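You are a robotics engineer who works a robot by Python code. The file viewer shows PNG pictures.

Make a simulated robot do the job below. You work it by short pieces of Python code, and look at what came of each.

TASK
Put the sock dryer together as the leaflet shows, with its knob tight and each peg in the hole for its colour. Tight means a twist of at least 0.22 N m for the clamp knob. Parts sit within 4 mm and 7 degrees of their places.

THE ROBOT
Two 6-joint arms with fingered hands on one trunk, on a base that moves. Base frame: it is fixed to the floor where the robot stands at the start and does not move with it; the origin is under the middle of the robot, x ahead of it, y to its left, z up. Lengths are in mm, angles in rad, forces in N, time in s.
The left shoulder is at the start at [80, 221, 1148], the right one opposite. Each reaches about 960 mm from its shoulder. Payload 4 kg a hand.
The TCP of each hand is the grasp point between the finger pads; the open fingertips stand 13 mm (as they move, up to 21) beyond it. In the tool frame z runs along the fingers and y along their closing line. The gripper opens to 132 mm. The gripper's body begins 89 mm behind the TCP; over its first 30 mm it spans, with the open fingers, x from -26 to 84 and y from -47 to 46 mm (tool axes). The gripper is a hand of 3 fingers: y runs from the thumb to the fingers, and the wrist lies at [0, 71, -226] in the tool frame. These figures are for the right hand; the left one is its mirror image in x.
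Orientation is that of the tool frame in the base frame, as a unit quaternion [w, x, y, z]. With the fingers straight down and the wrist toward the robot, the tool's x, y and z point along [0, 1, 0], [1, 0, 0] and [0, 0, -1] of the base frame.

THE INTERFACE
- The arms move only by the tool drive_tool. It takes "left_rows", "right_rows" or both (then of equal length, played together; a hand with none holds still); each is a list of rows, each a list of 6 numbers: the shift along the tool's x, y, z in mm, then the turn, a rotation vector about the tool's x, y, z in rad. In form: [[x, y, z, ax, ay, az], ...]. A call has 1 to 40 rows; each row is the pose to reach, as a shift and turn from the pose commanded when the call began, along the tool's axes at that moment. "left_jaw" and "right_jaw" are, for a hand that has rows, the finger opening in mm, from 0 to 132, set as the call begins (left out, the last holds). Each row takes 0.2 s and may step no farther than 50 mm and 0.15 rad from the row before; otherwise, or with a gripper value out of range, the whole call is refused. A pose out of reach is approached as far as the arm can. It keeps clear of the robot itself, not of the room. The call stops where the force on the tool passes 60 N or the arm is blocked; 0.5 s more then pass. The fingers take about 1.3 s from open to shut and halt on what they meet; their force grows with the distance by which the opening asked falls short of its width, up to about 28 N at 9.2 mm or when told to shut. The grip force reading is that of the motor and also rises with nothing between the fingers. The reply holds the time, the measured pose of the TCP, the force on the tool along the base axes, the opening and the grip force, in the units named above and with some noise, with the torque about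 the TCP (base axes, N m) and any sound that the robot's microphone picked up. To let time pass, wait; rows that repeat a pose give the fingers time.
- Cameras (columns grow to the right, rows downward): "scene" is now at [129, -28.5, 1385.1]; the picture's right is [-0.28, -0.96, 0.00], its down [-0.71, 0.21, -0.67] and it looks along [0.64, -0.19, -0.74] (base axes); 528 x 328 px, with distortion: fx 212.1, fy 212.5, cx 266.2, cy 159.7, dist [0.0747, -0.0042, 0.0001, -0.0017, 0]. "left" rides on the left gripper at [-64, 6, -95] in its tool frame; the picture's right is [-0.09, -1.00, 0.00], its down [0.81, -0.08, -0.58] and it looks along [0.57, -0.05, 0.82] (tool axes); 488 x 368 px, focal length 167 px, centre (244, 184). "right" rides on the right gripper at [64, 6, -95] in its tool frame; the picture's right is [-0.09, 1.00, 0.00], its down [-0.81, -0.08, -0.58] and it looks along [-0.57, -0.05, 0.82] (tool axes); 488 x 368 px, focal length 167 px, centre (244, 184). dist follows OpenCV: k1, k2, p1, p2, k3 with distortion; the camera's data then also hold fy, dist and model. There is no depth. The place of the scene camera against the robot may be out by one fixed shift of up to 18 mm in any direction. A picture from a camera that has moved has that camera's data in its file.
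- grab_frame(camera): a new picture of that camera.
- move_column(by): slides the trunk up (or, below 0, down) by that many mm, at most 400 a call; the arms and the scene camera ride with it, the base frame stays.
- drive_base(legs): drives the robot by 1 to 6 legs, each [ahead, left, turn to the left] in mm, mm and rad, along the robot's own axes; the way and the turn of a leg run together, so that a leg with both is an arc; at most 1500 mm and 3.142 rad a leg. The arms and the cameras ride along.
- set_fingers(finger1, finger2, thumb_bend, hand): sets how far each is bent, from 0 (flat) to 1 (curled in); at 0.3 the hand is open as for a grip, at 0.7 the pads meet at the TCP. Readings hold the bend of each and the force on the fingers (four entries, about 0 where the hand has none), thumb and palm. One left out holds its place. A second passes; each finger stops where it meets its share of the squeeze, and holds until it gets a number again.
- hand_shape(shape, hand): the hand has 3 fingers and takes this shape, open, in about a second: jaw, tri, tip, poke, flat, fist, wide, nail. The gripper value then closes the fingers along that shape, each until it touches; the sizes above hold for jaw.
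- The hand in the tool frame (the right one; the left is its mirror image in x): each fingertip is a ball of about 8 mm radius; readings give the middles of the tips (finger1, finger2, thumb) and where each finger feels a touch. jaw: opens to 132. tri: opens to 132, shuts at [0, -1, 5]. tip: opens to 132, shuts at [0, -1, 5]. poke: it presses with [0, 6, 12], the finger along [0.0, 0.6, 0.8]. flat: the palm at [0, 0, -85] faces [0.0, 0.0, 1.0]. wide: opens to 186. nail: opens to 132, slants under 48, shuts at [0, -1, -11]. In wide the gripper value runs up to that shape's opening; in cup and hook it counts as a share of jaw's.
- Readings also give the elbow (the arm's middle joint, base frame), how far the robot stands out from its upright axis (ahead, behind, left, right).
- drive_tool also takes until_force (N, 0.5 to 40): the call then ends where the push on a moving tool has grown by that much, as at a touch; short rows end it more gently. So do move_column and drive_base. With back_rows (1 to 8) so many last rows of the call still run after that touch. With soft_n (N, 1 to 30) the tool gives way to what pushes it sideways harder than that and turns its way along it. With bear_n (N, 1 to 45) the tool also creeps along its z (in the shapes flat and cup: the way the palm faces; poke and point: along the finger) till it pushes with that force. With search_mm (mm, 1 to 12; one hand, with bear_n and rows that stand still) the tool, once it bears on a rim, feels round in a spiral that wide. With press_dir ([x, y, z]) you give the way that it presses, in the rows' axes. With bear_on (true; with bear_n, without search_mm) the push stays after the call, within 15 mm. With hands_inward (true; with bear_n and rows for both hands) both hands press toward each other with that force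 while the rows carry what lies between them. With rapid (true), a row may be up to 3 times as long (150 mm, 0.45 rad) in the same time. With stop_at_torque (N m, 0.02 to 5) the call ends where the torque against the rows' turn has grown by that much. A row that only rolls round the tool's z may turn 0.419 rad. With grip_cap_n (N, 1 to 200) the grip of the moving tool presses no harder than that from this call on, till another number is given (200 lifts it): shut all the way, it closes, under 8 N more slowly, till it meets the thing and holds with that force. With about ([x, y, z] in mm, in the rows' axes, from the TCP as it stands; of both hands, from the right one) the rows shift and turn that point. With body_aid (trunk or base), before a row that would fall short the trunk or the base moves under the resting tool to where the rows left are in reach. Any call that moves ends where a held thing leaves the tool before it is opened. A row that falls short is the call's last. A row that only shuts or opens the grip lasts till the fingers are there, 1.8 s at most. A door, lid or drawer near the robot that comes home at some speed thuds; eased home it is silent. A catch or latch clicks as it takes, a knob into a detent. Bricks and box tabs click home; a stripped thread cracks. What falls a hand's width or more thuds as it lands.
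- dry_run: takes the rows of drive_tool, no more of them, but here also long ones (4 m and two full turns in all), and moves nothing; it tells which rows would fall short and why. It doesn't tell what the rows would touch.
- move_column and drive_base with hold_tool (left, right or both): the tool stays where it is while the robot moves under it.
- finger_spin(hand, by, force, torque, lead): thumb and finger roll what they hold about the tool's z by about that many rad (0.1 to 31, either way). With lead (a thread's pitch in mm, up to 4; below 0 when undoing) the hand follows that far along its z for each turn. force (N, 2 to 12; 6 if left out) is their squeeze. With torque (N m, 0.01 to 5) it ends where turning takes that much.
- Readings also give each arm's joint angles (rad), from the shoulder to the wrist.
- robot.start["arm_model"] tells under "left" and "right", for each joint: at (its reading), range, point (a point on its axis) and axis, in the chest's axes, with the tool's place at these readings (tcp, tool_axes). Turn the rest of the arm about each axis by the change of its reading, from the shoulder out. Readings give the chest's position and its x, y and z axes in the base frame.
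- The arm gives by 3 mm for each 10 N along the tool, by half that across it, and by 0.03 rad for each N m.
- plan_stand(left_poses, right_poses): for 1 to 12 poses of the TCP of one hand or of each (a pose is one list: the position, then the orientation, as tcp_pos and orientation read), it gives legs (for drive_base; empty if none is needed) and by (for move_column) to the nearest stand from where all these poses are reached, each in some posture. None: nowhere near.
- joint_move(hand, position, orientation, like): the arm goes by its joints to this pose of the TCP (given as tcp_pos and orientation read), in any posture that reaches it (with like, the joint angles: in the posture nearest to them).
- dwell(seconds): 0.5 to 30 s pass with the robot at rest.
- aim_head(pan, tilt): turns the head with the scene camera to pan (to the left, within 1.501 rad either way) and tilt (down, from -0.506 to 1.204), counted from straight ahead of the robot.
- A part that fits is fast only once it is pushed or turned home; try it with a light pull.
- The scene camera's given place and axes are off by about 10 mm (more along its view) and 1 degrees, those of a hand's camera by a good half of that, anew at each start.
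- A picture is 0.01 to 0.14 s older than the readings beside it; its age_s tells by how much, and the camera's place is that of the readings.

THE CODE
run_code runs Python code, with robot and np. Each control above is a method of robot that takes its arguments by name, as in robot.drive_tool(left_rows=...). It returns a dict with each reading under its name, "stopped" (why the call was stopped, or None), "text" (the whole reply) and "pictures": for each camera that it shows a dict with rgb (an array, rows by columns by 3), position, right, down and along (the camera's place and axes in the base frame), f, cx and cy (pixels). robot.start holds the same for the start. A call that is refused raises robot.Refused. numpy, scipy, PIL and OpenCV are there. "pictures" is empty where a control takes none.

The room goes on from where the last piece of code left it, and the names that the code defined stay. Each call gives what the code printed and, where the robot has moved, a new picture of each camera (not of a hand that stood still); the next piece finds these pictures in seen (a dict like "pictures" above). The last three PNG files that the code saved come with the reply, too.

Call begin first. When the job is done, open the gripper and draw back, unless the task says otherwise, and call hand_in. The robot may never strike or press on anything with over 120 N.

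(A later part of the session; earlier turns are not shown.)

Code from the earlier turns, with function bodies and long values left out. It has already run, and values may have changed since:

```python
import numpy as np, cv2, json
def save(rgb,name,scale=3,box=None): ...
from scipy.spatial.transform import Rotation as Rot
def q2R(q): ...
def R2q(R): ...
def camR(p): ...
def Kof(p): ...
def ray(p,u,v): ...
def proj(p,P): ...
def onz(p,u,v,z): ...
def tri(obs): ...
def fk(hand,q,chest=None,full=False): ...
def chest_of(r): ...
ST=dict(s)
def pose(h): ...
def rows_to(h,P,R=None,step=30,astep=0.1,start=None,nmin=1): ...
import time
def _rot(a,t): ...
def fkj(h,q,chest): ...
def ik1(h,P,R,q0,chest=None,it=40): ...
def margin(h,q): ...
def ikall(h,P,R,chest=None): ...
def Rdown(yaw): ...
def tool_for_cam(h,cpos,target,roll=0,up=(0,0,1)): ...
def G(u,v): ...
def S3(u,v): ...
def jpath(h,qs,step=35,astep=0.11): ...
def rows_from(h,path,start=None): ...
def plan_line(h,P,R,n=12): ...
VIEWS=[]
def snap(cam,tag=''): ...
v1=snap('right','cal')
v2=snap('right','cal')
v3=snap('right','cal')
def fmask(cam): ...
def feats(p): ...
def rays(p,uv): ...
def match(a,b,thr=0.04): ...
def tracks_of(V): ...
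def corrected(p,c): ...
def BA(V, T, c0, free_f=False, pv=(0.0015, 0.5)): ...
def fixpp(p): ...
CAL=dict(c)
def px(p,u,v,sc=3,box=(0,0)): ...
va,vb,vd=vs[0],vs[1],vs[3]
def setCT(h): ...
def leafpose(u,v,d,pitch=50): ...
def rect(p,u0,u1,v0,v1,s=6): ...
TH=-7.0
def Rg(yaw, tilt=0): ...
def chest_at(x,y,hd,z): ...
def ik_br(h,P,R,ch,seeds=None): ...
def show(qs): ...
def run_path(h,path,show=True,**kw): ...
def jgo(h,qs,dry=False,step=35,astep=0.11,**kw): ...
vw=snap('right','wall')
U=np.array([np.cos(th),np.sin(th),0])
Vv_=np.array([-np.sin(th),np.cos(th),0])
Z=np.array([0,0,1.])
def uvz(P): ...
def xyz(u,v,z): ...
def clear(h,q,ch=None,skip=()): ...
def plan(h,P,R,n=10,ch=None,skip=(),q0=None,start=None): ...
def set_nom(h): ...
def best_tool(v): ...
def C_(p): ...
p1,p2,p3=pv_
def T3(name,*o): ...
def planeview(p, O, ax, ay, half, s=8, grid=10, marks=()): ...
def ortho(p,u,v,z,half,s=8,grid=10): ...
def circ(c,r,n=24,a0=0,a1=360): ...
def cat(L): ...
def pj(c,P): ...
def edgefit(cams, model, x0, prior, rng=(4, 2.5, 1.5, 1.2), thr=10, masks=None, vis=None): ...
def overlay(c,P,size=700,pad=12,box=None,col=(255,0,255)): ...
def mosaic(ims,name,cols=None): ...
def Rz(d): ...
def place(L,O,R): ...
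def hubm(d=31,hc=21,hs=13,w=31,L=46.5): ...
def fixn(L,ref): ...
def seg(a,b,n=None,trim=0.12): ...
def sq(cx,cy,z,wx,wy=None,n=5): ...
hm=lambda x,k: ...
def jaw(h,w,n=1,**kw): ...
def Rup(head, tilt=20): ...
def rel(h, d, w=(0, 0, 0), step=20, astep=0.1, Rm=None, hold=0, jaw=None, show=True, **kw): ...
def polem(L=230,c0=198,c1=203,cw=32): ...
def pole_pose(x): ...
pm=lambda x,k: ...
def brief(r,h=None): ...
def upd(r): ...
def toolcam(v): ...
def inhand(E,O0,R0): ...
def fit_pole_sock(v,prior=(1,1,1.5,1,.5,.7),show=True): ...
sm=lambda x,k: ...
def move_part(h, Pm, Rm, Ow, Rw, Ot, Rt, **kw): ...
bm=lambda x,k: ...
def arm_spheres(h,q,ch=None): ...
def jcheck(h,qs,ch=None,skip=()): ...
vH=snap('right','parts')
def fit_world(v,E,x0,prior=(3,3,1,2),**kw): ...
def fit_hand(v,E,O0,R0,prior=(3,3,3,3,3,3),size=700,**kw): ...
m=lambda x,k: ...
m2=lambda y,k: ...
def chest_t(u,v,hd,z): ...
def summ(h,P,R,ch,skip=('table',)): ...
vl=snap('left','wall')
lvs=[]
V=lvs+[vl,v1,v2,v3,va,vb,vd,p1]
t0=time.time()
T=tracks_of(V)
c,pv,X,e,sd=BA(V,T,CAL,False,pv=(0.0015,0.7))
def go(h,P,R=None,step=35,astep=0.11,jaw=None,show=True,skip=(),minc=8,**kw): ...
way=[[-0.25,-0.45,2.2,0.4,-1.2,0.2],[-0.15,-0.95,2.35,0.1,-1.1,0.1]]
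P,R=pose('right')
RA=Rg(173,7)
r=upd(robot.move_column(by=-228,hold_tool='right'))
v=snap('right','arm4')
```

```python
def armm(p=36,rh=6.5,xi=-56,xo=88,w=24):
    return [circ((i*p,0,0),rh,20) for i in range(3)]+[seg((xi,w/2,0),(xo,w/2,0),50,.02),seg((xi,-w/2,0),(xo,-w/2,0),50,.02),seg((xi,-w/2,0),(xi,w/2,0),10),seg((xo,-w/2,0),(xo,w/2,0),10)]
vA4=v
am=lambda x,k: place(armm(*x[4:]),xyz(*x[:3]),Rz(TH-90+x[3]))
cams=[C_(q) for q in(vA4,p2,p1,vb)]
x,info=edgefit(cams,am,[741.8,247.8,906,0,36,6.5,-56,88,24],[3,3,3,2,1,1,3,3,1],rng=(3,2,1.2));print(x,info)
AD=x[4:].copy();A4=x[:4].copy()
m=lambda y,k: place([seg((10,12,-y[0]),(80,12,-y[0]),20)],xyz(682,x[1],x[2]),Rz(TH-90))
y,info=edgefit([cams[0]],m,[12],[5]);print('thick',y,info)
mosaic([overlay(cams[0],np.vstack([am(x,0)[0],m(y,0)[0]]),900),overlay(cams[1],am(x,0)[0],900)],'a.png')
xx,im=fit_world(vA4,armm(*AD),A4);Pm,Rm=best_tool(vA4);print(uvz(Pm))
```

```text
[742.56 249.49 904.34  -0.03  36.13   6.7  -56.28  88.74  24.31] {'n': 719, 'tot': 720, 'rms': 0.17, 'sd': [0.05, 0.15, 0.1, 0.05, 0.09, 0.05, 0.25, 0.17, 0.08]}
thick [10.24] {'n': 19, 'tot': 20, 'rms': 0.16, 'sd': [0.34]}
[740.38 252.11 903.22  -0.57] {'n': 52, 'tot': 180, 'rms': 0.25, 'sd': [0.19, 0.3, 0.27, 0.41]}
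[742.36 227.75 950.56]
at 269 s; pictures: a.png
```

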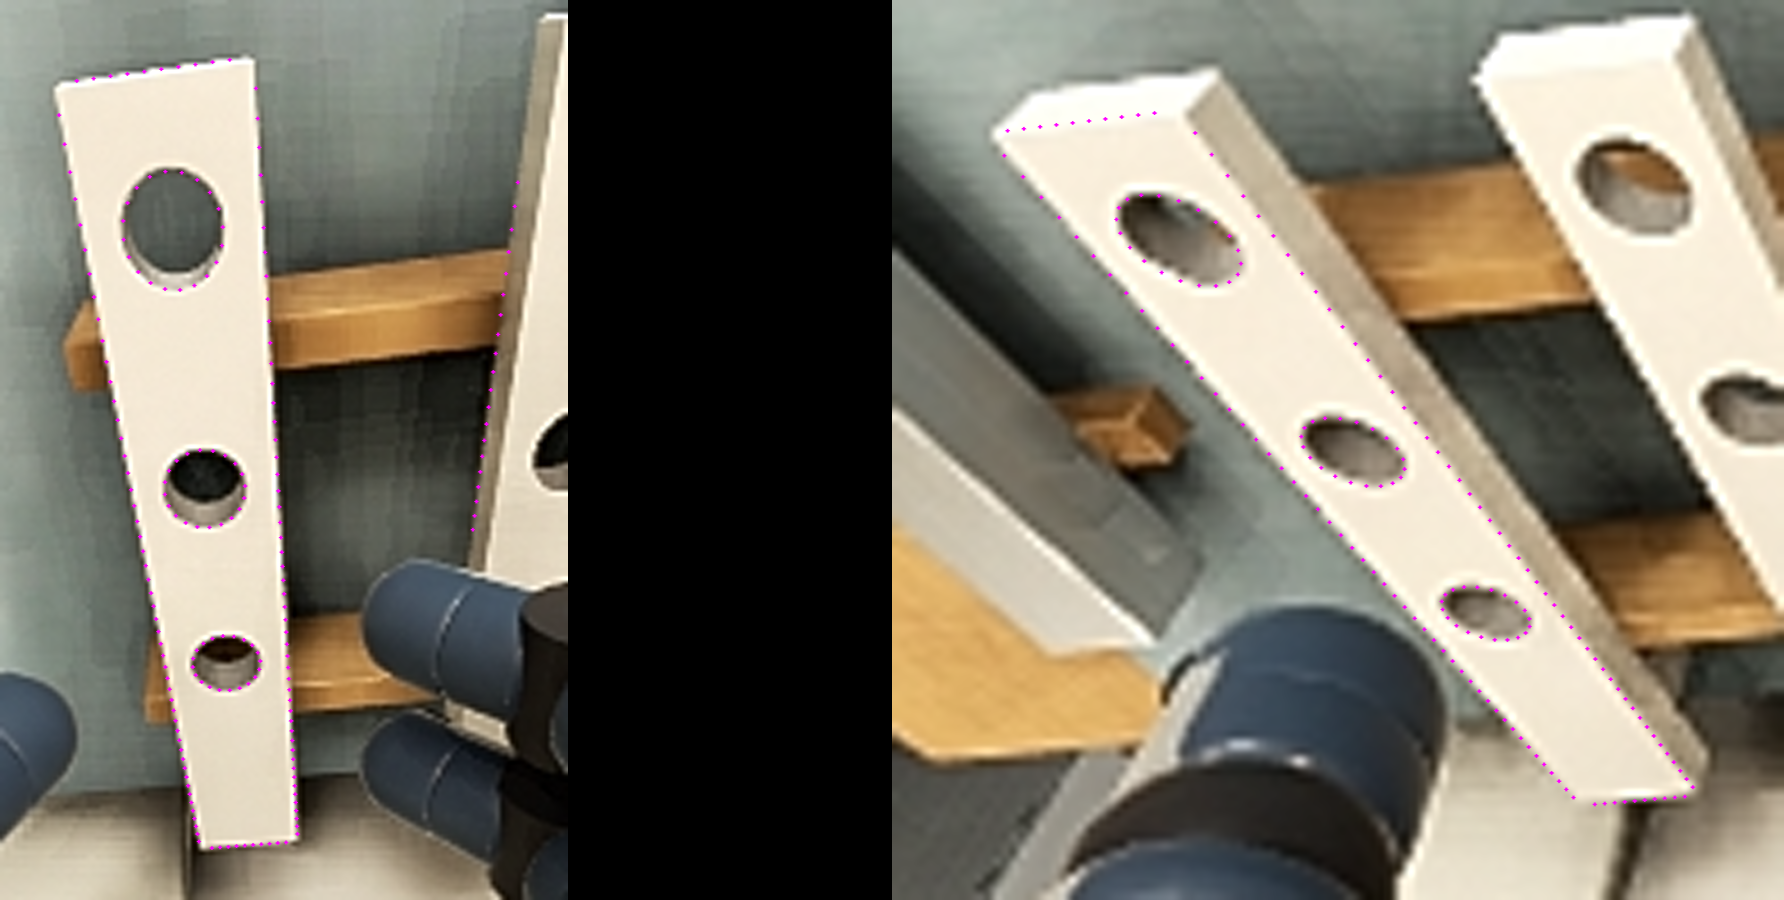

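```python
AD=np.array([36,6.7,-56,88.3,24.2])
def grab_arm(h,v,x0,Rrel,dx=14,dz=-1.0):
    xx,im=fit_world(v,armm(*AD),x0);mosaic([im],'a.png');Pm,Rm=best_tool(v)
    Ra=Rz(TH+xx[3]);tgt=xyz(*xx[:3])+Ra@[dx,0,dz];Rt=Rz(xx[3]+90)@Rrel
    d=tgt-Pm;print('d',uvz(d),'rot',np.degrees(Rot.from_matrix(Rt@Rm.T).as_rotvec()))
    assert np.linalg.norm(d[:2])<15
    r=rel(h,d+Z*18,Rot.from_matrix(Rt@Rm.T).as_rotvec(),Rm=Rm,step=12)
    r=rel(h,Z*-18,step=4,until_force=3)
    return xx,r,Rt.T@(xyz(*xx[:3])-tgt),Rt.T@Ra
xx,r,Oa,Ra=grab_arm('right',vA4,[*A4[:3],-90],RA)
v=snap('right','arm4');O1,R1,im=fit_hand(v,armm(*AD),Oa,Ra);print(Oa)
mosaic([overlay(toolcam(v),place(armm(*AD),O1,R1)[0],1000,box=[0,0,488,368])],'a.png')
```

```text
[742.5  249.02 904.97 -90.  ] {'n': 180, 'tot': 180, 'rms': 0.14, 'sd': [0.06, 0.07, 0.17, 0.06]}
d [  0.15   7.27 -46.59] rot [-0.07  0.11 -0.15]
r t 270.2 uvz [742.3, 235.0, 920.3] F [-0.1, -0.5, 0.2] T [0.02, -0.03, -0.03] open 39.0 gf 0.1 ff [0.1, 0.0, 0.1, 0.0, 0.0, 0.1] J [-0.51, 1.14, 0.59, -0.35, -1.1, -2.41]
r t 271.7 uvz [744.1, 235.5, 903.5] F [0.7, -0.1, -0.4] T [-0.01, 0.01, -0.02] open 39.0 gf 0.0 ff [0.1, 0.0, 0.1, 0.1, 0.0, 0.0] J [-0.51, 1.14, 0.53, -0.36, -1.05, -2.38]
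inhand [-13.51   0.64   0.69] [ 0.12 -0.13  0.1 ] {'n': 173, 'tot': 180, 'rms': 0.16, 'sd': [0.03, 0.05, 0.09, 0.95, 0.12, 0.12]}
[-14.02  -0.     0.71]
at 272 s; pictures: scene, right, a.png
```

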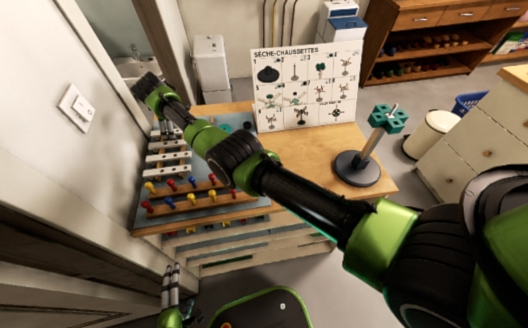

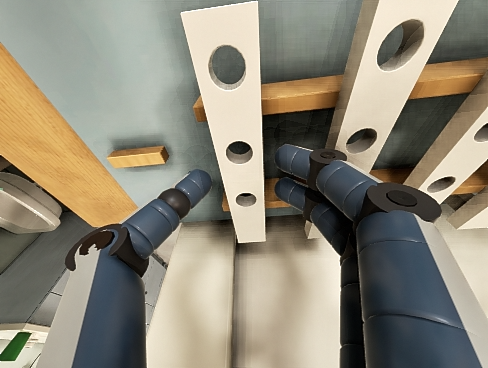

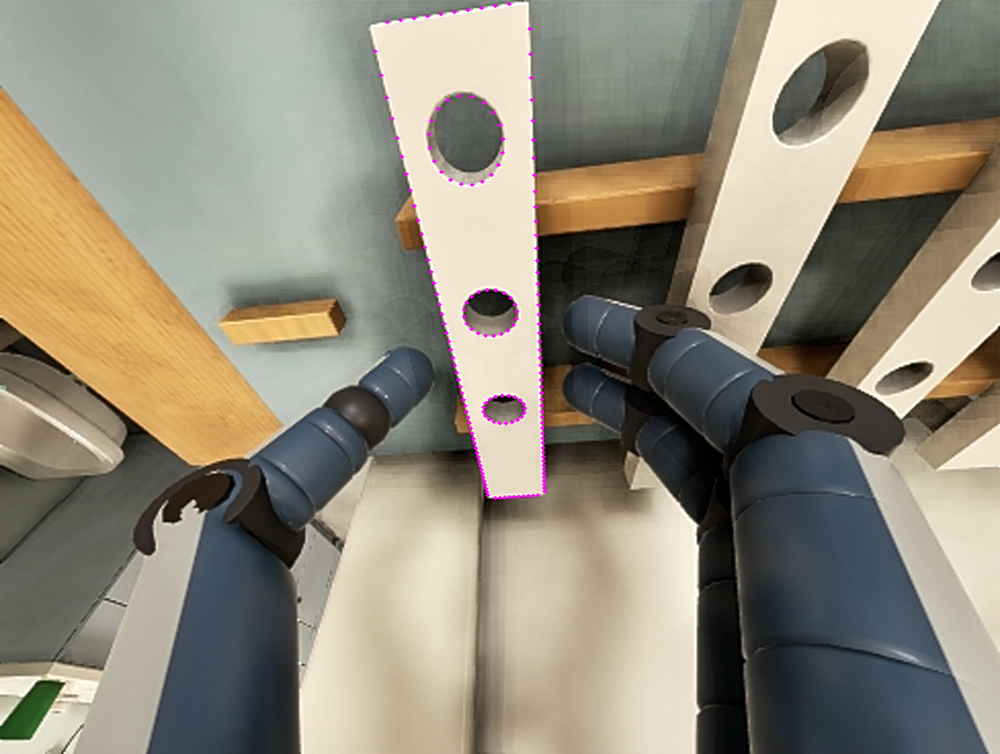

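```python
r=jaw('right',0,3);brief(r,'right');print(ST.get('right_touch'))
r=rel('right',Z*10,step=3);r=rel('right',Z*45,step=12)
v=snap('right','armhold');Oa,Ra,im=fit_hand(v,armm(*AD),O1,R1,prior=(3,3,3,6,3,3));print(ST.get('right_touch'));print(Ra)
mosaic([im],'a.png')
```

```text
r t 273.7 uvz [744.2, 235.6, 903.6] F [-0.1, -0.6, 0.3] T [0.0, 0.0, 0.01] open 21.6 gf 27.8 ff [13.8, 13.1, 0.0, 0.0, 26.8, 0.0] J [-0.51, 1.14, 0.53, -0.36, -1.05, -2.39]
[[11.1, 13.1, 5.2], [-12.2, 13.7, 3.6], [0.2, -10.0, 2.9]]
r t 275.3 uvz [743.8, 235.2, 913.2] F [-0.9, 0.1, -0.9] T [0.0, 0.06, 0.02] open 21.3 gf 28.0 ff [13.7, 13.0, 0.0, 0.0, 26.7, 0.1] J [-0.51, 1.14, 0.56, -0.35, -1.08, -2.4]
r t 276.6 uvz [743.9, 234.4, 958.1] F [-1.0, -0.3, -0.2] T [-0.03, -0.02, -0.01] open 21.3 gf 28.2 ff [14.1, 12.8, 0.1, 0.0, 27.0, 0.0] J [-0.51, 1.16, 0.66, -0.33, -1.18, -2.44]
inhand [-13.51   1.87  -0.53] [ 3.31  0.38 -0.47] {'n': 164, 'tot': 180, 'rms': 0.18, 'sd': [0.04, 0.06, 0.09, 1.12, 0.11, 0.14]}
[[10.5, 12.5, 5.2], [-12.3, 14.0, 3.9], [-0.2, -11.0, 2.7]]
[[ 0.99 -0.01 -0.13]
 [ 0.   -1.    0.06]
 [-0.13 -0.06 -0.99]]
at 277 s; pictures: scene, right, a.png
```

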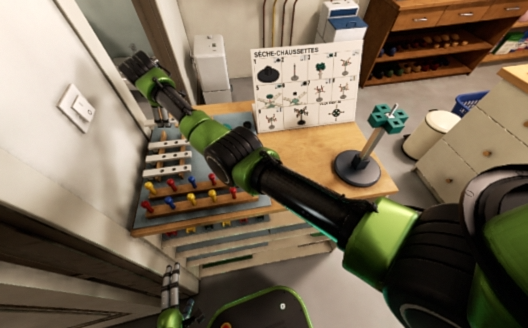

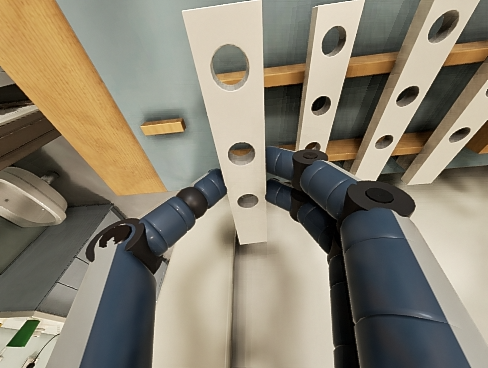

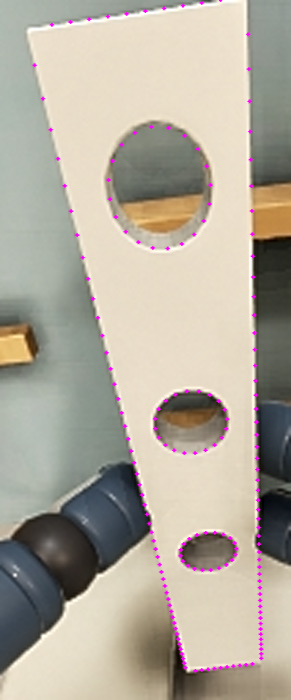

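```python
go('right',xyz(680,130,1020),RA,step=25)
r=upd(robot.move_column(by=328));brief(r,'right')
PR=xyz(570,-130,1200);go('right',PR,RA)
tgt=xyz(570,-80,1180)
for cp in((540,75,1175),(470,40,1175)):
  for roll in range(-180,180,45):
    P,R=tool_for_cam('left',xyz(*cp),tgt,roll);o=summ('left',P,R,chest_of(ST))
    if o:print(cp,roll,uvz(P).round(0),uvz(R[:,2]),o)
```

```text
r t 278.8 uvz [677.6, 130.0, 1020.9] F [0.7, -0.7, -1.0] T [0.0, 0.0, -0.03] open 22.1 gf 28.2 ff [13.6, 13.4, 0.0, 0.0, 27.0, 0.1] J [-0.43, 0.88, 1.44, -0.26, -1.65, -2.66]
r t 283.4 uvz [679.8, 130.6, 1347.4] F [1.6, -0.3, -0.4] T [-0.01, -0.01, -0.01] open 21.6 gf 27.9 ff [14.1, 12.6, 0.1, 0.0, 26.7, 0.0] J [-0.43, 0.88, 1.43, -0.26, -1.65, -2.66]
r t 286.0 uvz [570.3, -129.8, 1199.8] F [1.1, -1.2, -1.6] T [0.03, -0.02, -0.01] open 21.6 gf 28.1 ff [13.6, 12.6, 0.0, 0.0, 26.2, 0.0] J [-0.01, 0.22, 2.1, 0.01, -1.61, -2.96]
(540, 75, 1175) -180 [ 562.  -27. 1177.] [ 0.16 -0.82 -0.56] [([-0.32, 0.12, 1.82, 0.53, -0.86, -2.57], {})]
(540, 75, 1175) -135 [ 563.  -27. 1179.] [ 0.56 -0.73 -0.39] [([-0.4, -0.08, 1.79, 1.77, -0.26, 1.97], {}), ([-0.4, -0.08, 1.79, -1.37, 0.26, -1.17], {})]
(540, 75, 1175) -90 [ 561.  -27. 1181.] [ 0.73 -0.69  0.02] [([-0.4, -0.01, 1.41, -0.48, 1.03, -2.6], {}), ([-0.39, -0.01, 1.41, 2.66, -1.03, 0.54], {})]
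(540, 75, 1175) -45 [ 559.  -27. 1181.] [ 0.56 -0.71  0.43] [([-0.31, 0.34, 0.72, 2.39, -1.87, -0.1], {'pegs': (38, 'wrist')})]
(540, 75, 1175) 90 [ 558.  -28. 1176.] [-0.42 -0.91  0.03] [([-0.2, 0.65, 0.84, 0.88, -1.73, -1.94], {'wall': (41, 'elbow')})]
(540, 75, 1175) 135 [ 561.  -27. 1175.] [-0.25 -0.89 -0.38] [([-0.24, 0.39, 1.48, 0.65, -1.42, -2.18], {'wall': (42, 'elbow')})]
(470, 40, 1175) -180 [ 539.  -39. 1177.] [ 0.53 -0.64 -0.56] [([-0.61, -0.04, 2.01, -0.46, -0.86, -1.58], {})]
(470, 40, 1175) -135 [ 539.  -38. 1179.] [ 0.84 -0.37 -0.39] [([-0.8, -0.12, 1.84, -1.7, -0.64, -0.99], {}), ([-0.8, -0.12, 1.84, 1.44, 0.64, 2.15], {})]
(470, 40, 1175) -90 [ 538.  -39. 1181.] [ 0.97 -0.25  0.02] [([-0.77, -0.07, 1.47, -2.84, -0.94, -0.51], {}), ([-0.77, -0.07, 1.47, 0.31, 0.94, 2.63], {})]
(470, 40, 1175) -45 [ 536.  -41. 1181.] [ 0.83 -0.35  0.44] [([-0.55, 0.09, 1.07, 2.69, -1.41, -0.58], {'pegs': (43, 'wrist')})]
(470, 40, 1175) 0 [ 535.  -42. 1180.] [ 0.51 -0.61  0.61] [([-0.32, 0.26, 0.88, 2.01, -1.65, -0.95], {'pegs': (49, 'wrist')})]
(470, 40, 1175) 45 [ 535.  -42. 1178.] [ 0.2  -0.88  0.44] [([-0.21, 0.28, 1.11, 1.41, -1.6, -1.24], {'wall': (39, 'elbow')})]
(470, 40, 1175) 90 [ 536.  -41. 1176.] [ 0.07 -1.    0.03] [([-0.22, 0.22, 1.52, 0.87, -1.47, -1.42], {'wall': (49, 'elbow')})]
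(470, 40, 1175) 135 [ 537.  -40. 1175.] [ 0.21 -0.9  -0.38] [([-0.36, 0.1, 1.87, 0.29, -1.24, -1.59], {})]
at 286 s; pictures: scene, right, left
```

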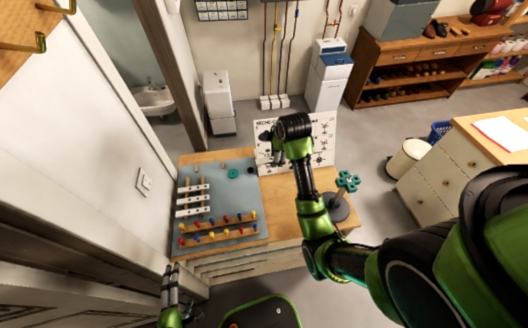

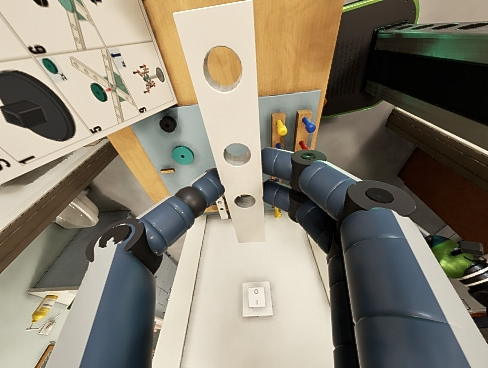

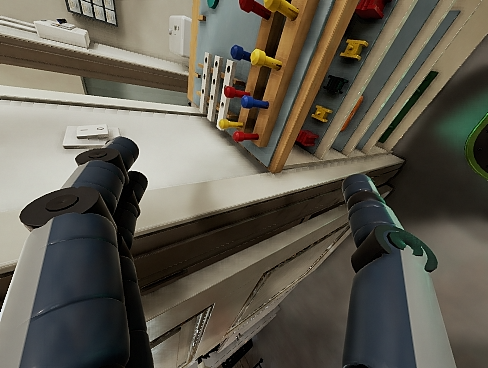

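```python
def handdist(qL=None,qR=None):
    a=arm_spheres('left',qL if qL is not None else ST['left_joint angles']);b=arm_spheres('right',qR if qR is not None else ST['right_joint angles'])
    return min((round(np.linalg.norm(c1-c2)-r1-r2),n1,n2) for c1,r1,n1 in a for c2,r2,n2 in b)
Pa_,Ra_=tool_for_cam('left',xyz(455,65,1172),tgt,135);qa=ik_br('left',Pa_,Ra_,chest_of(ST))[0]
Pb_,Rb_=tool_for_cam('left',xyz(550,95,1172),tgt,150);qb=ik_br('left',Pb_,Rb_,chest_of(ST))[0]
print(qa,qb,handdist(qa),handdist(qb),uvz(Pa_),uvz(Pb_))
way=[[-0.3,-0.45,2.35,0.1,-1.3,-0.3],qa]
print(jcheck('left',way),min(handdist(q) for q in jpath('left',way)[1]))
jgo('left',way)
w1=snap('left','tenon');w1r=snap('right','armhold');save(w1['rgb'],'a.png',3)
```

```text
[-0.3   0.05  0.    1.92  0.35 -1.26 -1.67] [-0.21  0.33  0.    1.56  0.68 -1.31 -2.4 ] (55, 'tip', 'knuckle') (85, 'tip', 'knuckle') [ 520.47  -16.35 1173.66] [ 563.3    -8.56 1174.18]
{'pegs': (102, 'tip'), 'wall': (59, 'wrist')} (55, 'tip', 'knuckle')
n 21 min [ 305.  -80. 1064.] max [ 514.  171. 1174.] end [ 514.  -80. 1174.]
l t 290.8 uvz [520.2, -16.8, 1172.9] F [0.3, 0.4, 0.5] T [0.0, 0.02, -0.01] open 131.8 gf 0.1 ff [0.0, 0.0, 0.0, 0.0, 0.0, 0.0] J [-0.31, 0.04, 1.94, 0.34, -1.26, -1.67]
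at 292 s; pictures: scene, left, a.png
```

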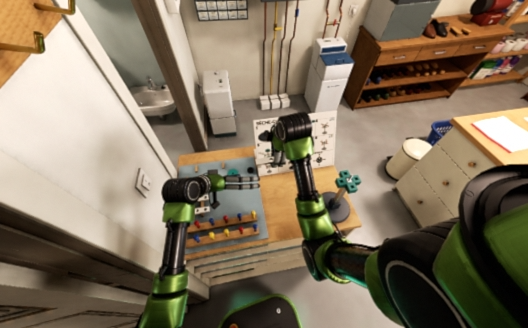

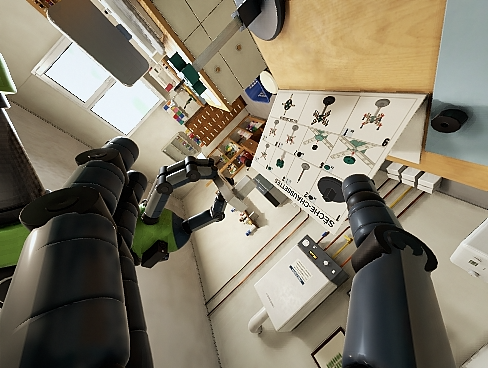

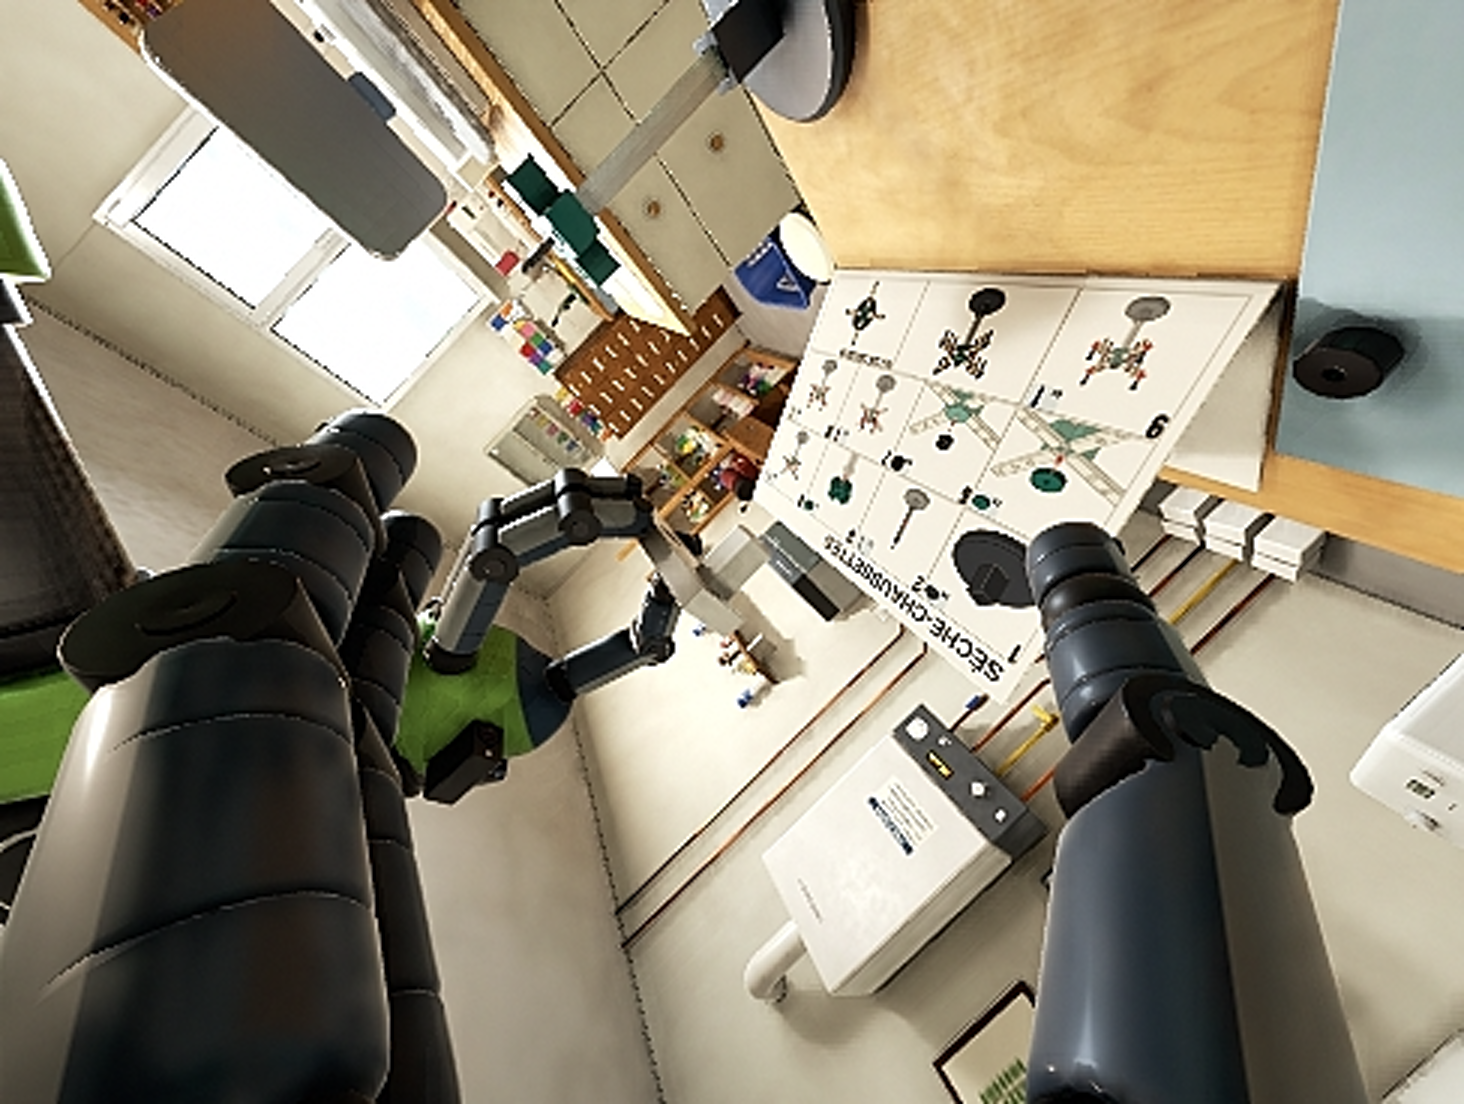

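```python
ws=[w1]
for cp,roll in(((480,-5,1260),140),((560,30,1255),155)):
    P,R=tool_for_cam('left',xyz(*cp),tgt,roll);o=plan('left',P,R);print(uvz(P),o,handdist(o[2]))
    Pt,Rt=best_tool(w1r);bar=np.array([Pt+Rt@(Oa+Ra@[x_,0,-6]) for x_ in np.arange(-56,88,8)])
    print(min(np.linalg.norm(bar-c,axis=1).min()-r_-13 for c,r_,n in arm_spheres('left',o[2])))
uv=pj(C_(w1),[tgt])[0].astype(int)
save(w1['rgb'],'a.png',10,(uv[0]-50,uv[1]-40,uv[0]+40,uv[1]+45))
```

```text
[ 545.66  -58.43 1198.84] (True, 0.04, [-0.57, 0.45, 0.0, 1.72, -0.21, -1.97, -1.42], {'wall': (71, 'fore')}) (-21, 'tip', 'knuckle')
23.33120625208405
[ 569.37  -54.5  1194.35] (True, 0.37, [-0.52, 0.55, 0.0, 1.56, -0.02, -1.63, -2.33], {'wall': (63, 'elbow')}) (25, 'tip', 'knuckle')
36.25759972213362
at 292 s; pictures: a.png
```

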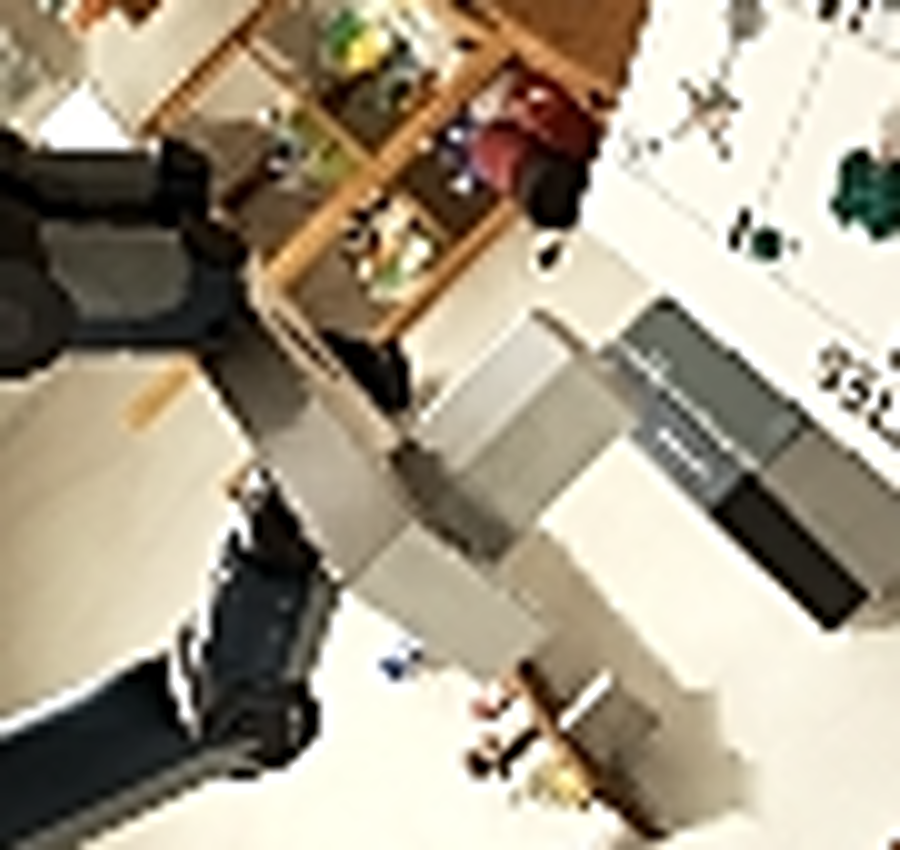

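```python
P,R=tool_for_cam('left',xyz(562,45,1250),tgt,155);o=plan('left',P,R);print(o,handdist(o[2]))
go('left',P,R,show=False);w2=snap('left','tenon')
P,R=tool_for_cam('left',xyz(455,15,1240),tgt,150);o=plan('left',P,R);print(o,handdist(o[2]))
if handdist(o[2])[0]>5:
    go('left',P,R,show=False);w3=snap('left','tenon')
ims=[]
for w in(w2,w3):
    uv=pj(C_(w),[tgt])[0].astype(int);ims.append(overlay(C_(w),np.zeros((0,3)),850,box=[uv[0]-50,uv[1]-45,uv[0]+45,uv[1]+50]))
mosaic(ims,'a.png')
```

```text
(True, 0.4, [-0.47, 0.52, 0.0, 1.59, 0.08, -1.6, -2.36], {'wall': (61, 'elbow')}) (37, 'tip', 'knuckle')
(True, 0.26, [-0.59, 0.27, 0.0, 1.95, -0.27, -1.74, -1.48], {'wall': (88, 'elbow')}) (-2, 'tip', 'knuckle')
Traceback (most recent call last):
  File "code91", line 8, in <module>
    for w in(w2,w3):
                ^^
NameError: name 'w3' is not defined
at 295 s; pictures: scene, left
```

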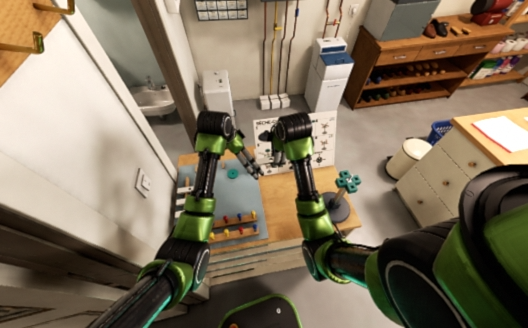

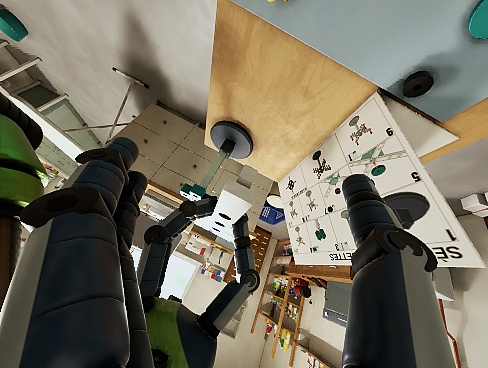

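```python
w2r=snap('right','armhold')
Rn=Rg(173-65,7);Pn=xyz(580,-105,1135)-Rn@(Oa+Ra@[-38,0,-22]);o=plan('right',Pn,Rn);print(uvz(Pn),o,handdist(qR=o[2]))
assert handdist(qR=o[2])[0]>10
Pmid=(pose('right')[0]+Pn)/2-Vv_*15
go('right',Pmid,Rg(173-25,7),show=False);go('right',Pn,Rn)
w3=snap('left','tenon');w3r=snap('right','armhold')
def cam_in_tool(vc,vt):
    c=dict(C_(vc));Pt,Rt=best_tool(vt);c['position']=Rt.T@(c['position']-Pt)
    for k in('right','down','along'):c[k]=Rt.T@c[k]
    return c
def tenm(xc=-38,tw=12,th=12,tl=22):
    E=sq(xc,0,-th-tl,tw)+[seg((xc+a*tw/2,b*tw/2,-th),(xc+a*tw/2,b*tw/2,-th-tl)) for a in(-1,1) for b in(-1,1)]
    return E+[seg((-56,-12,-th),(-56,12,-th)),seg((-56,12,-th),(0,12,-th),20),seg((-56,-12,-th),(0,-12,-th),20)]
TC=[cam_in_tool(a,b) for a,b in((w1,w1r),(w2,w2r),(w3,w3r))]
ims=[]
for c in TC:
    uv=pj(c,[Oa+Ra@[-38,0,-15]])[0].astype(int);bx=[uv[0]-35,uv[1]-35,uv[0]+35,uv[1]+35]
    ims+=[overlay(c,place(armm(*AD)+tenm(),Oa,Ra)[0],600,box=bx)]
for c in TC:
    uv=pj(c,[Oa+Ra@[-38,0,-15]])[0].astype(int);bx=[uv[0]-35,uv[1]-35,uv[0]+35,uv[1]+35]
    ims+=[overlay(c,np.zeros((0,3)),600,box=bx)]
mosaic(ims,'a.png',3)
```

```text
[ 533.77 -127.12 1154.95] (True, 0.11, [-0.23, 0.15, 0.0, 2.04, -0.73, -1.89, -1.96], {}) (-13, 'tip', 'knuckle')
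Traceback (most recent call last):
  File "code92", line 4, in <module>
    assert handdist(qR=o[2])[0]>10
           ^^^^^^^^^^^^^^^^^^^^^^^
AssertionError
at 295 s; pictures: scene
```

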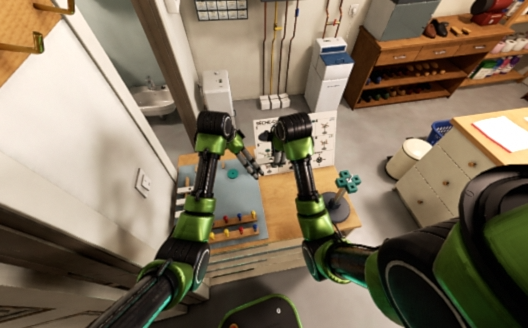

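```python
Pn=xyz(590,-135,1115)-Rn@(Oa+Ra@[-38,0,-22]);o=plan('right',Pn,Rn);print(uvz(Pn),o,handdist(qR=o[2]))
assert handdist(qR=o[2])[0]>10
Pmid=(pose('right')[0]+Pn)/2-Vv_*15
go('right',Pmid,Rg(173-25,7),show=False);go('right',Pn,Rn)
w3=snap('left','tenon');w3r=snap('right','armhold')
def cam_in_tool(vc,vt):
    c=dict(C_(vc));Pt,Rt=best_tool(vt);c['position']=Rt.T@(c['position']-Pt)
    for k in('right','down','along'):c[k]=Rt.T@c[k]
    return c
def tenm(xc=-38,tw=12,th=12,tl=22):
    E=sq(xc,0,-th-tl,tw)+[seg((xc+a*tw/2,b*tw/2,-th),(xc+a*tw/2,b*tw/2,-th-tl)) for a in(-1,1) for b in(-1,1)]
    return E+[seg((-56,-12,-th),(-56,12,-th)),seg((-56,12,-th),(0,12,-th),20),seg((-56,-12,-th),(0,-12,-th),20)]
TC=[cam_in_tool(a,b) for a,b in((w1,w1r),(w2,w2r),(w3,w3r))]
ims=[]
for c in TC:
    uv=pj(c,[Oa+Ra@[-38,0,-15]])[0].astype(int);bx=[uv[0]-35,uv[1]-35,uv[0]+35,uv[1]+35]
    ims+=[overlay(c,place(armm(*AD)+tenm(),Oa,Ra)[0],600,box=bx)]
for c in TC:
    uv=pj(c,[Oa+Ra@[-38,0,-15]])[0].astype(int);bx=[uv[0]-35,uv[1]-35,uv[0]+35,uv[1]+35]
    ims+=[overlay(c,np.zeros((0,3)),600,box=bx)]
mosaic(ims,'a.png',3)
```

```text
[ 543.77 -157.12 1134.95] (True, 0.14, [-0.15, 0.13, 0.0, 2.0, -0.69, -1.81, -1.97], {}) (24, 'tip', 'knuckle')
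r t 298.9 uvz [542.7, -155.3, 1134.1] F [-0.5, -0.1, -0.3] T [0.01, 0.0, -0.01] open 21.8 gf 27.6 ff [12.4, 13.7, 0.0, 0.0, 26.1, 0.1] J [-0.15, 0.12, 2.01, -0.68, -1.81, -1.97]
at 300 s; pictures: scene, right, a.png
```

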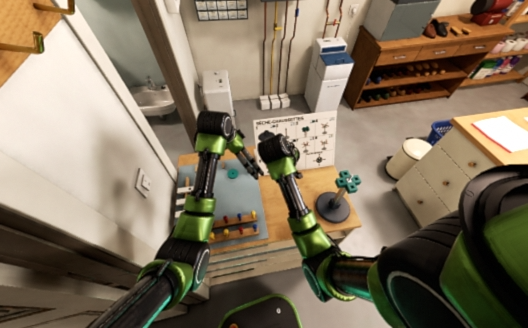

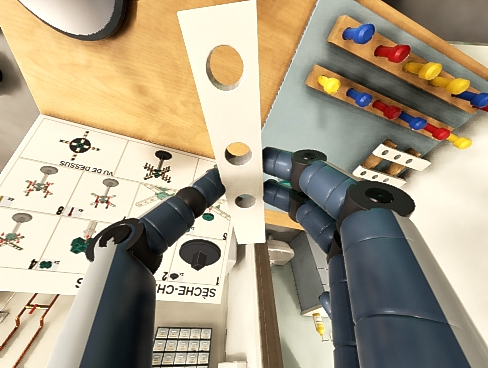

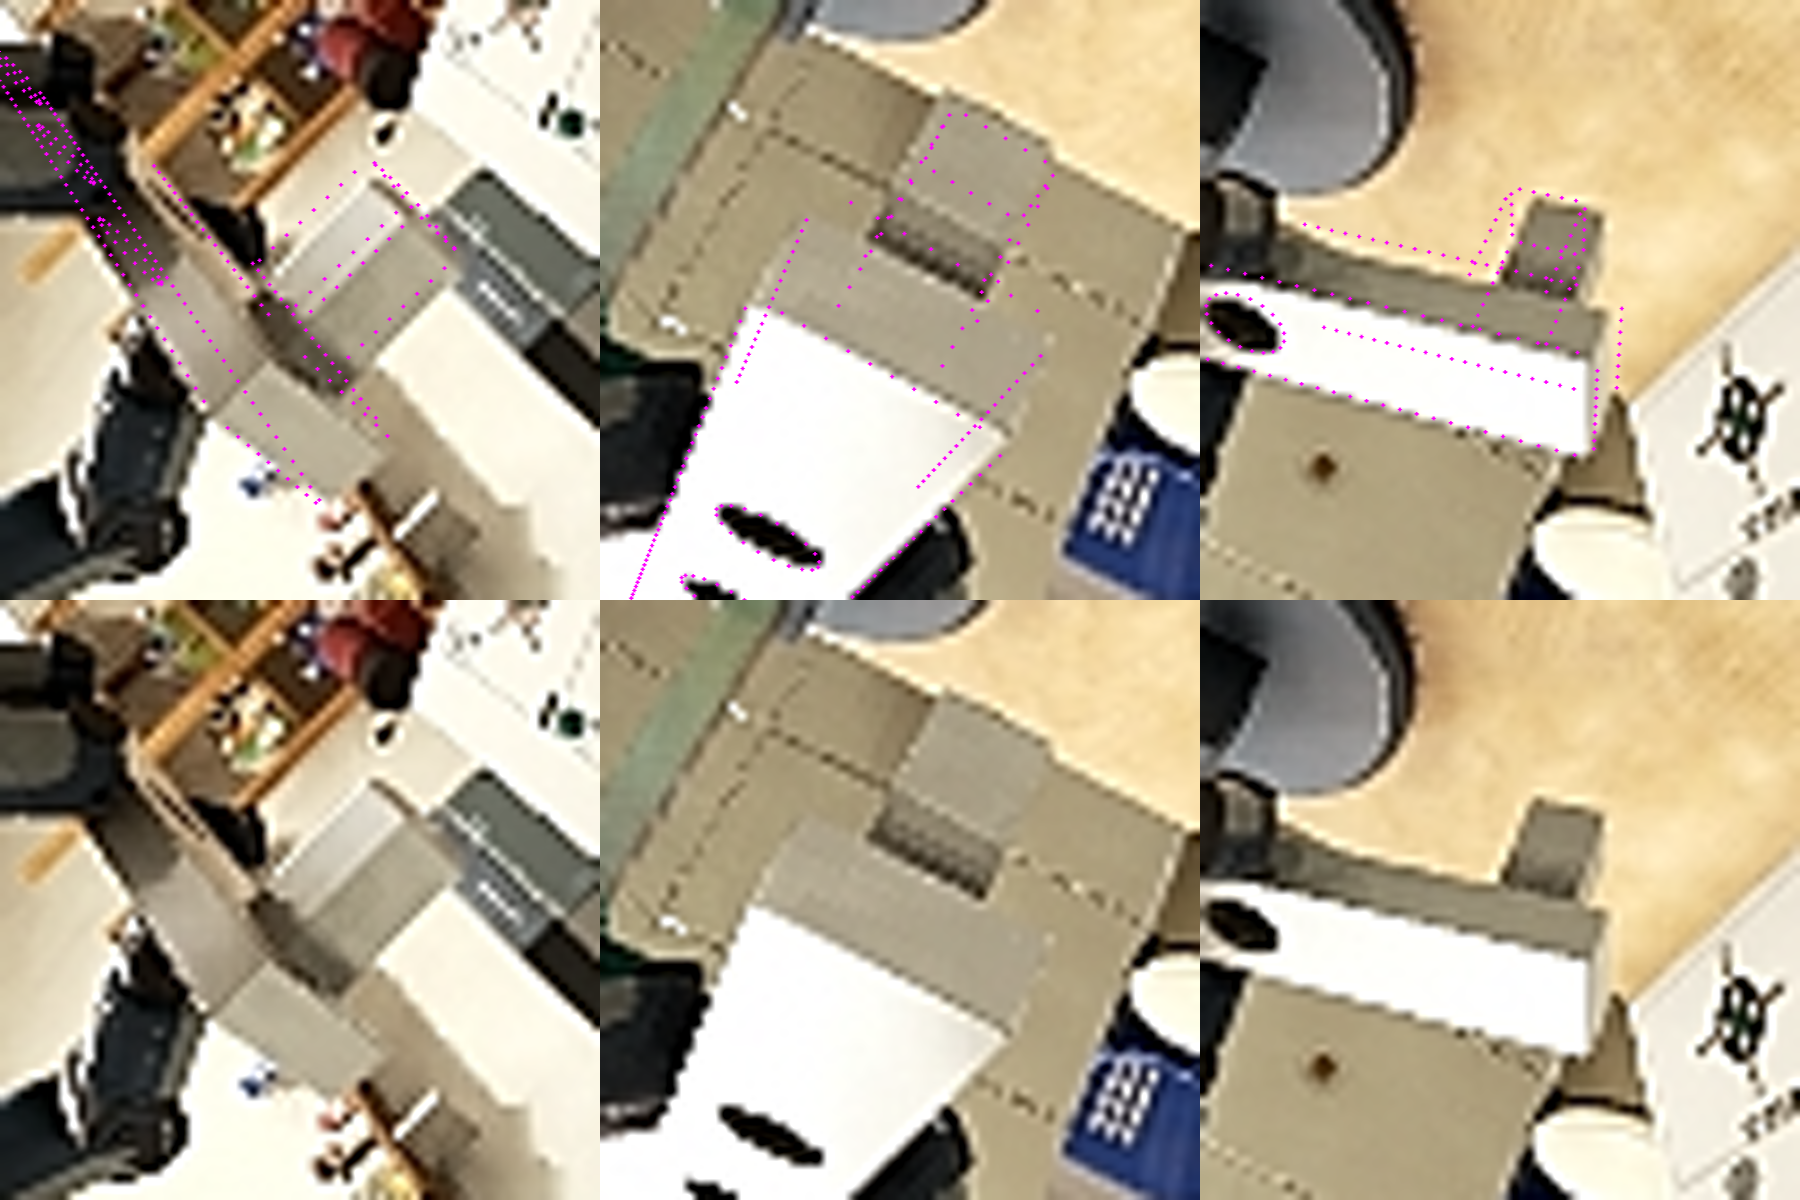

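```python
def ten_edges(k,xc,tw,th,tl):
    h=tw/2;V_=lambda a,b,z0=-th-4: seg((xc+a*h,b*h,z0),(xc+a*h,b*h,-th-tl),10)
    endT=seg((-56,-12,0),(-56,12,0),12);endB=seg((-56,-12,-th),(-56,12,-th),12)
    if k==0: return [V_(1,-1),V_(-1,-1),V_(-1,1),seg((-56,-12,0),(-15,-12,0),14),seg((-56,-12,0),(-56,-12,-th),5),endT,seg((xc-h,-h,-th-tl),(xc+h,-h,-th-tl),5),seg((-45,-12,-th),(-15,-12,-th),10)]
    if k==1: return [V_(-1,-1,-th-6),V_(-1,1,-th-6),seg((xc-h,-h,-th-tl),(xc-h,h,-th-tl),8),endT,seg((-56,-6,-th),(-56,6,-th),6),seg((-56,-12,0),(0,-12,0),16),seg((-56,12,0),(0,12,0),16),circ((0,0,0),6.7,14)]
    if k==2: return [V_(1,-1,-th-7),V_(-1,1,-th-7),seg((xc-h,-h,-th-tl),(xc+h,-h,-th-tl),6),endT,seg((-56,-12,0),(0,-12,0),16),seg((-56,12,0),(0,12,0),16),seg((-30,-12,-th),(0,-12,-th),10),circ((0,0,0),6.7,14),circ((36,0,0),6.7,14),circ((72,0,0),6.7,14),seg((88.3,-12,0),(88.3,12,0),8)]
def tm(x,k):
    R=Ra@Rot.from_rotvec(np.radians(x[4:7])).as_matrix();return place(ten_edges(k,*x[:4]),Oa+x[7+3*k:10+3*k],R)
x,info=edgefit(TC,tm,np.r_[-41,12,10.5,22,0,0,0,np.zeros(9)],np.r_[3,.5,2,3,3,.3,.3,np.ones(9)],rng=(2.5,1.8,1.2),thr=4);print(x,info)
ims=[]
for k,c in enumerate(TC):
    uv=pj(c,[Oa+Ra@[-38,0,-15]])[0].astype(int);bx=[uv[0]-35,uv[1]-35,uv[0]+35,uv[1]+35]
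    ims+=[overlay(c,tm(x,k)[0],600,box=bx)]
mosaic(ims,'a.png')
for w in(w1r,w2r,w3r): fit_hand(w,armm(*AD),Oa,Ra,prior=(3,3,3,6,3,3),thr=6)
```

```text
[-43.51  12.07   9.57  22.39  -3.22   0.1    0.07   0.53   0.39  -0.09  -0.27  -0.17   0.17   0.82  -0.18  -0.62] {'n': 279, 'tot': 298, 'rms': 0.19, 'sd': [0.28, 0.14, 0.17, 0.25, 0.33, 0.15, 0.2, 0.66, 0.58, 0.29, 0.57, 0.13, 0.18, 0.34, 0.61, 0.36]}
inhand [-13.58  -0.01  -0.44] [-4.35  0.54  0.1 ] {'n': 172, 'tot': 180, 'rms': 0.19, 'sd': [0.04, 0.05, 0.1, 0.99, 0.12, 0.14]}
inhand [-13.5    0.18  -0.51] [-3.35 -0.13  0.36] {'n': 174, 'tot': 180, 'rms': 0.2, 'sd': [0.04, 0.06, 0.09, 1.03, 0.12, 0.14]}
inhand [-13.51   0.14  -0.54] [-3.83 -0.18  0.43] {'n': 167, 'tot': 180, 'rms': 0.19, 'sd': [0.04, 0.06, 0.1, 1.04, 0.12, 0.14]}
at 300 s; pictures: a.png
```

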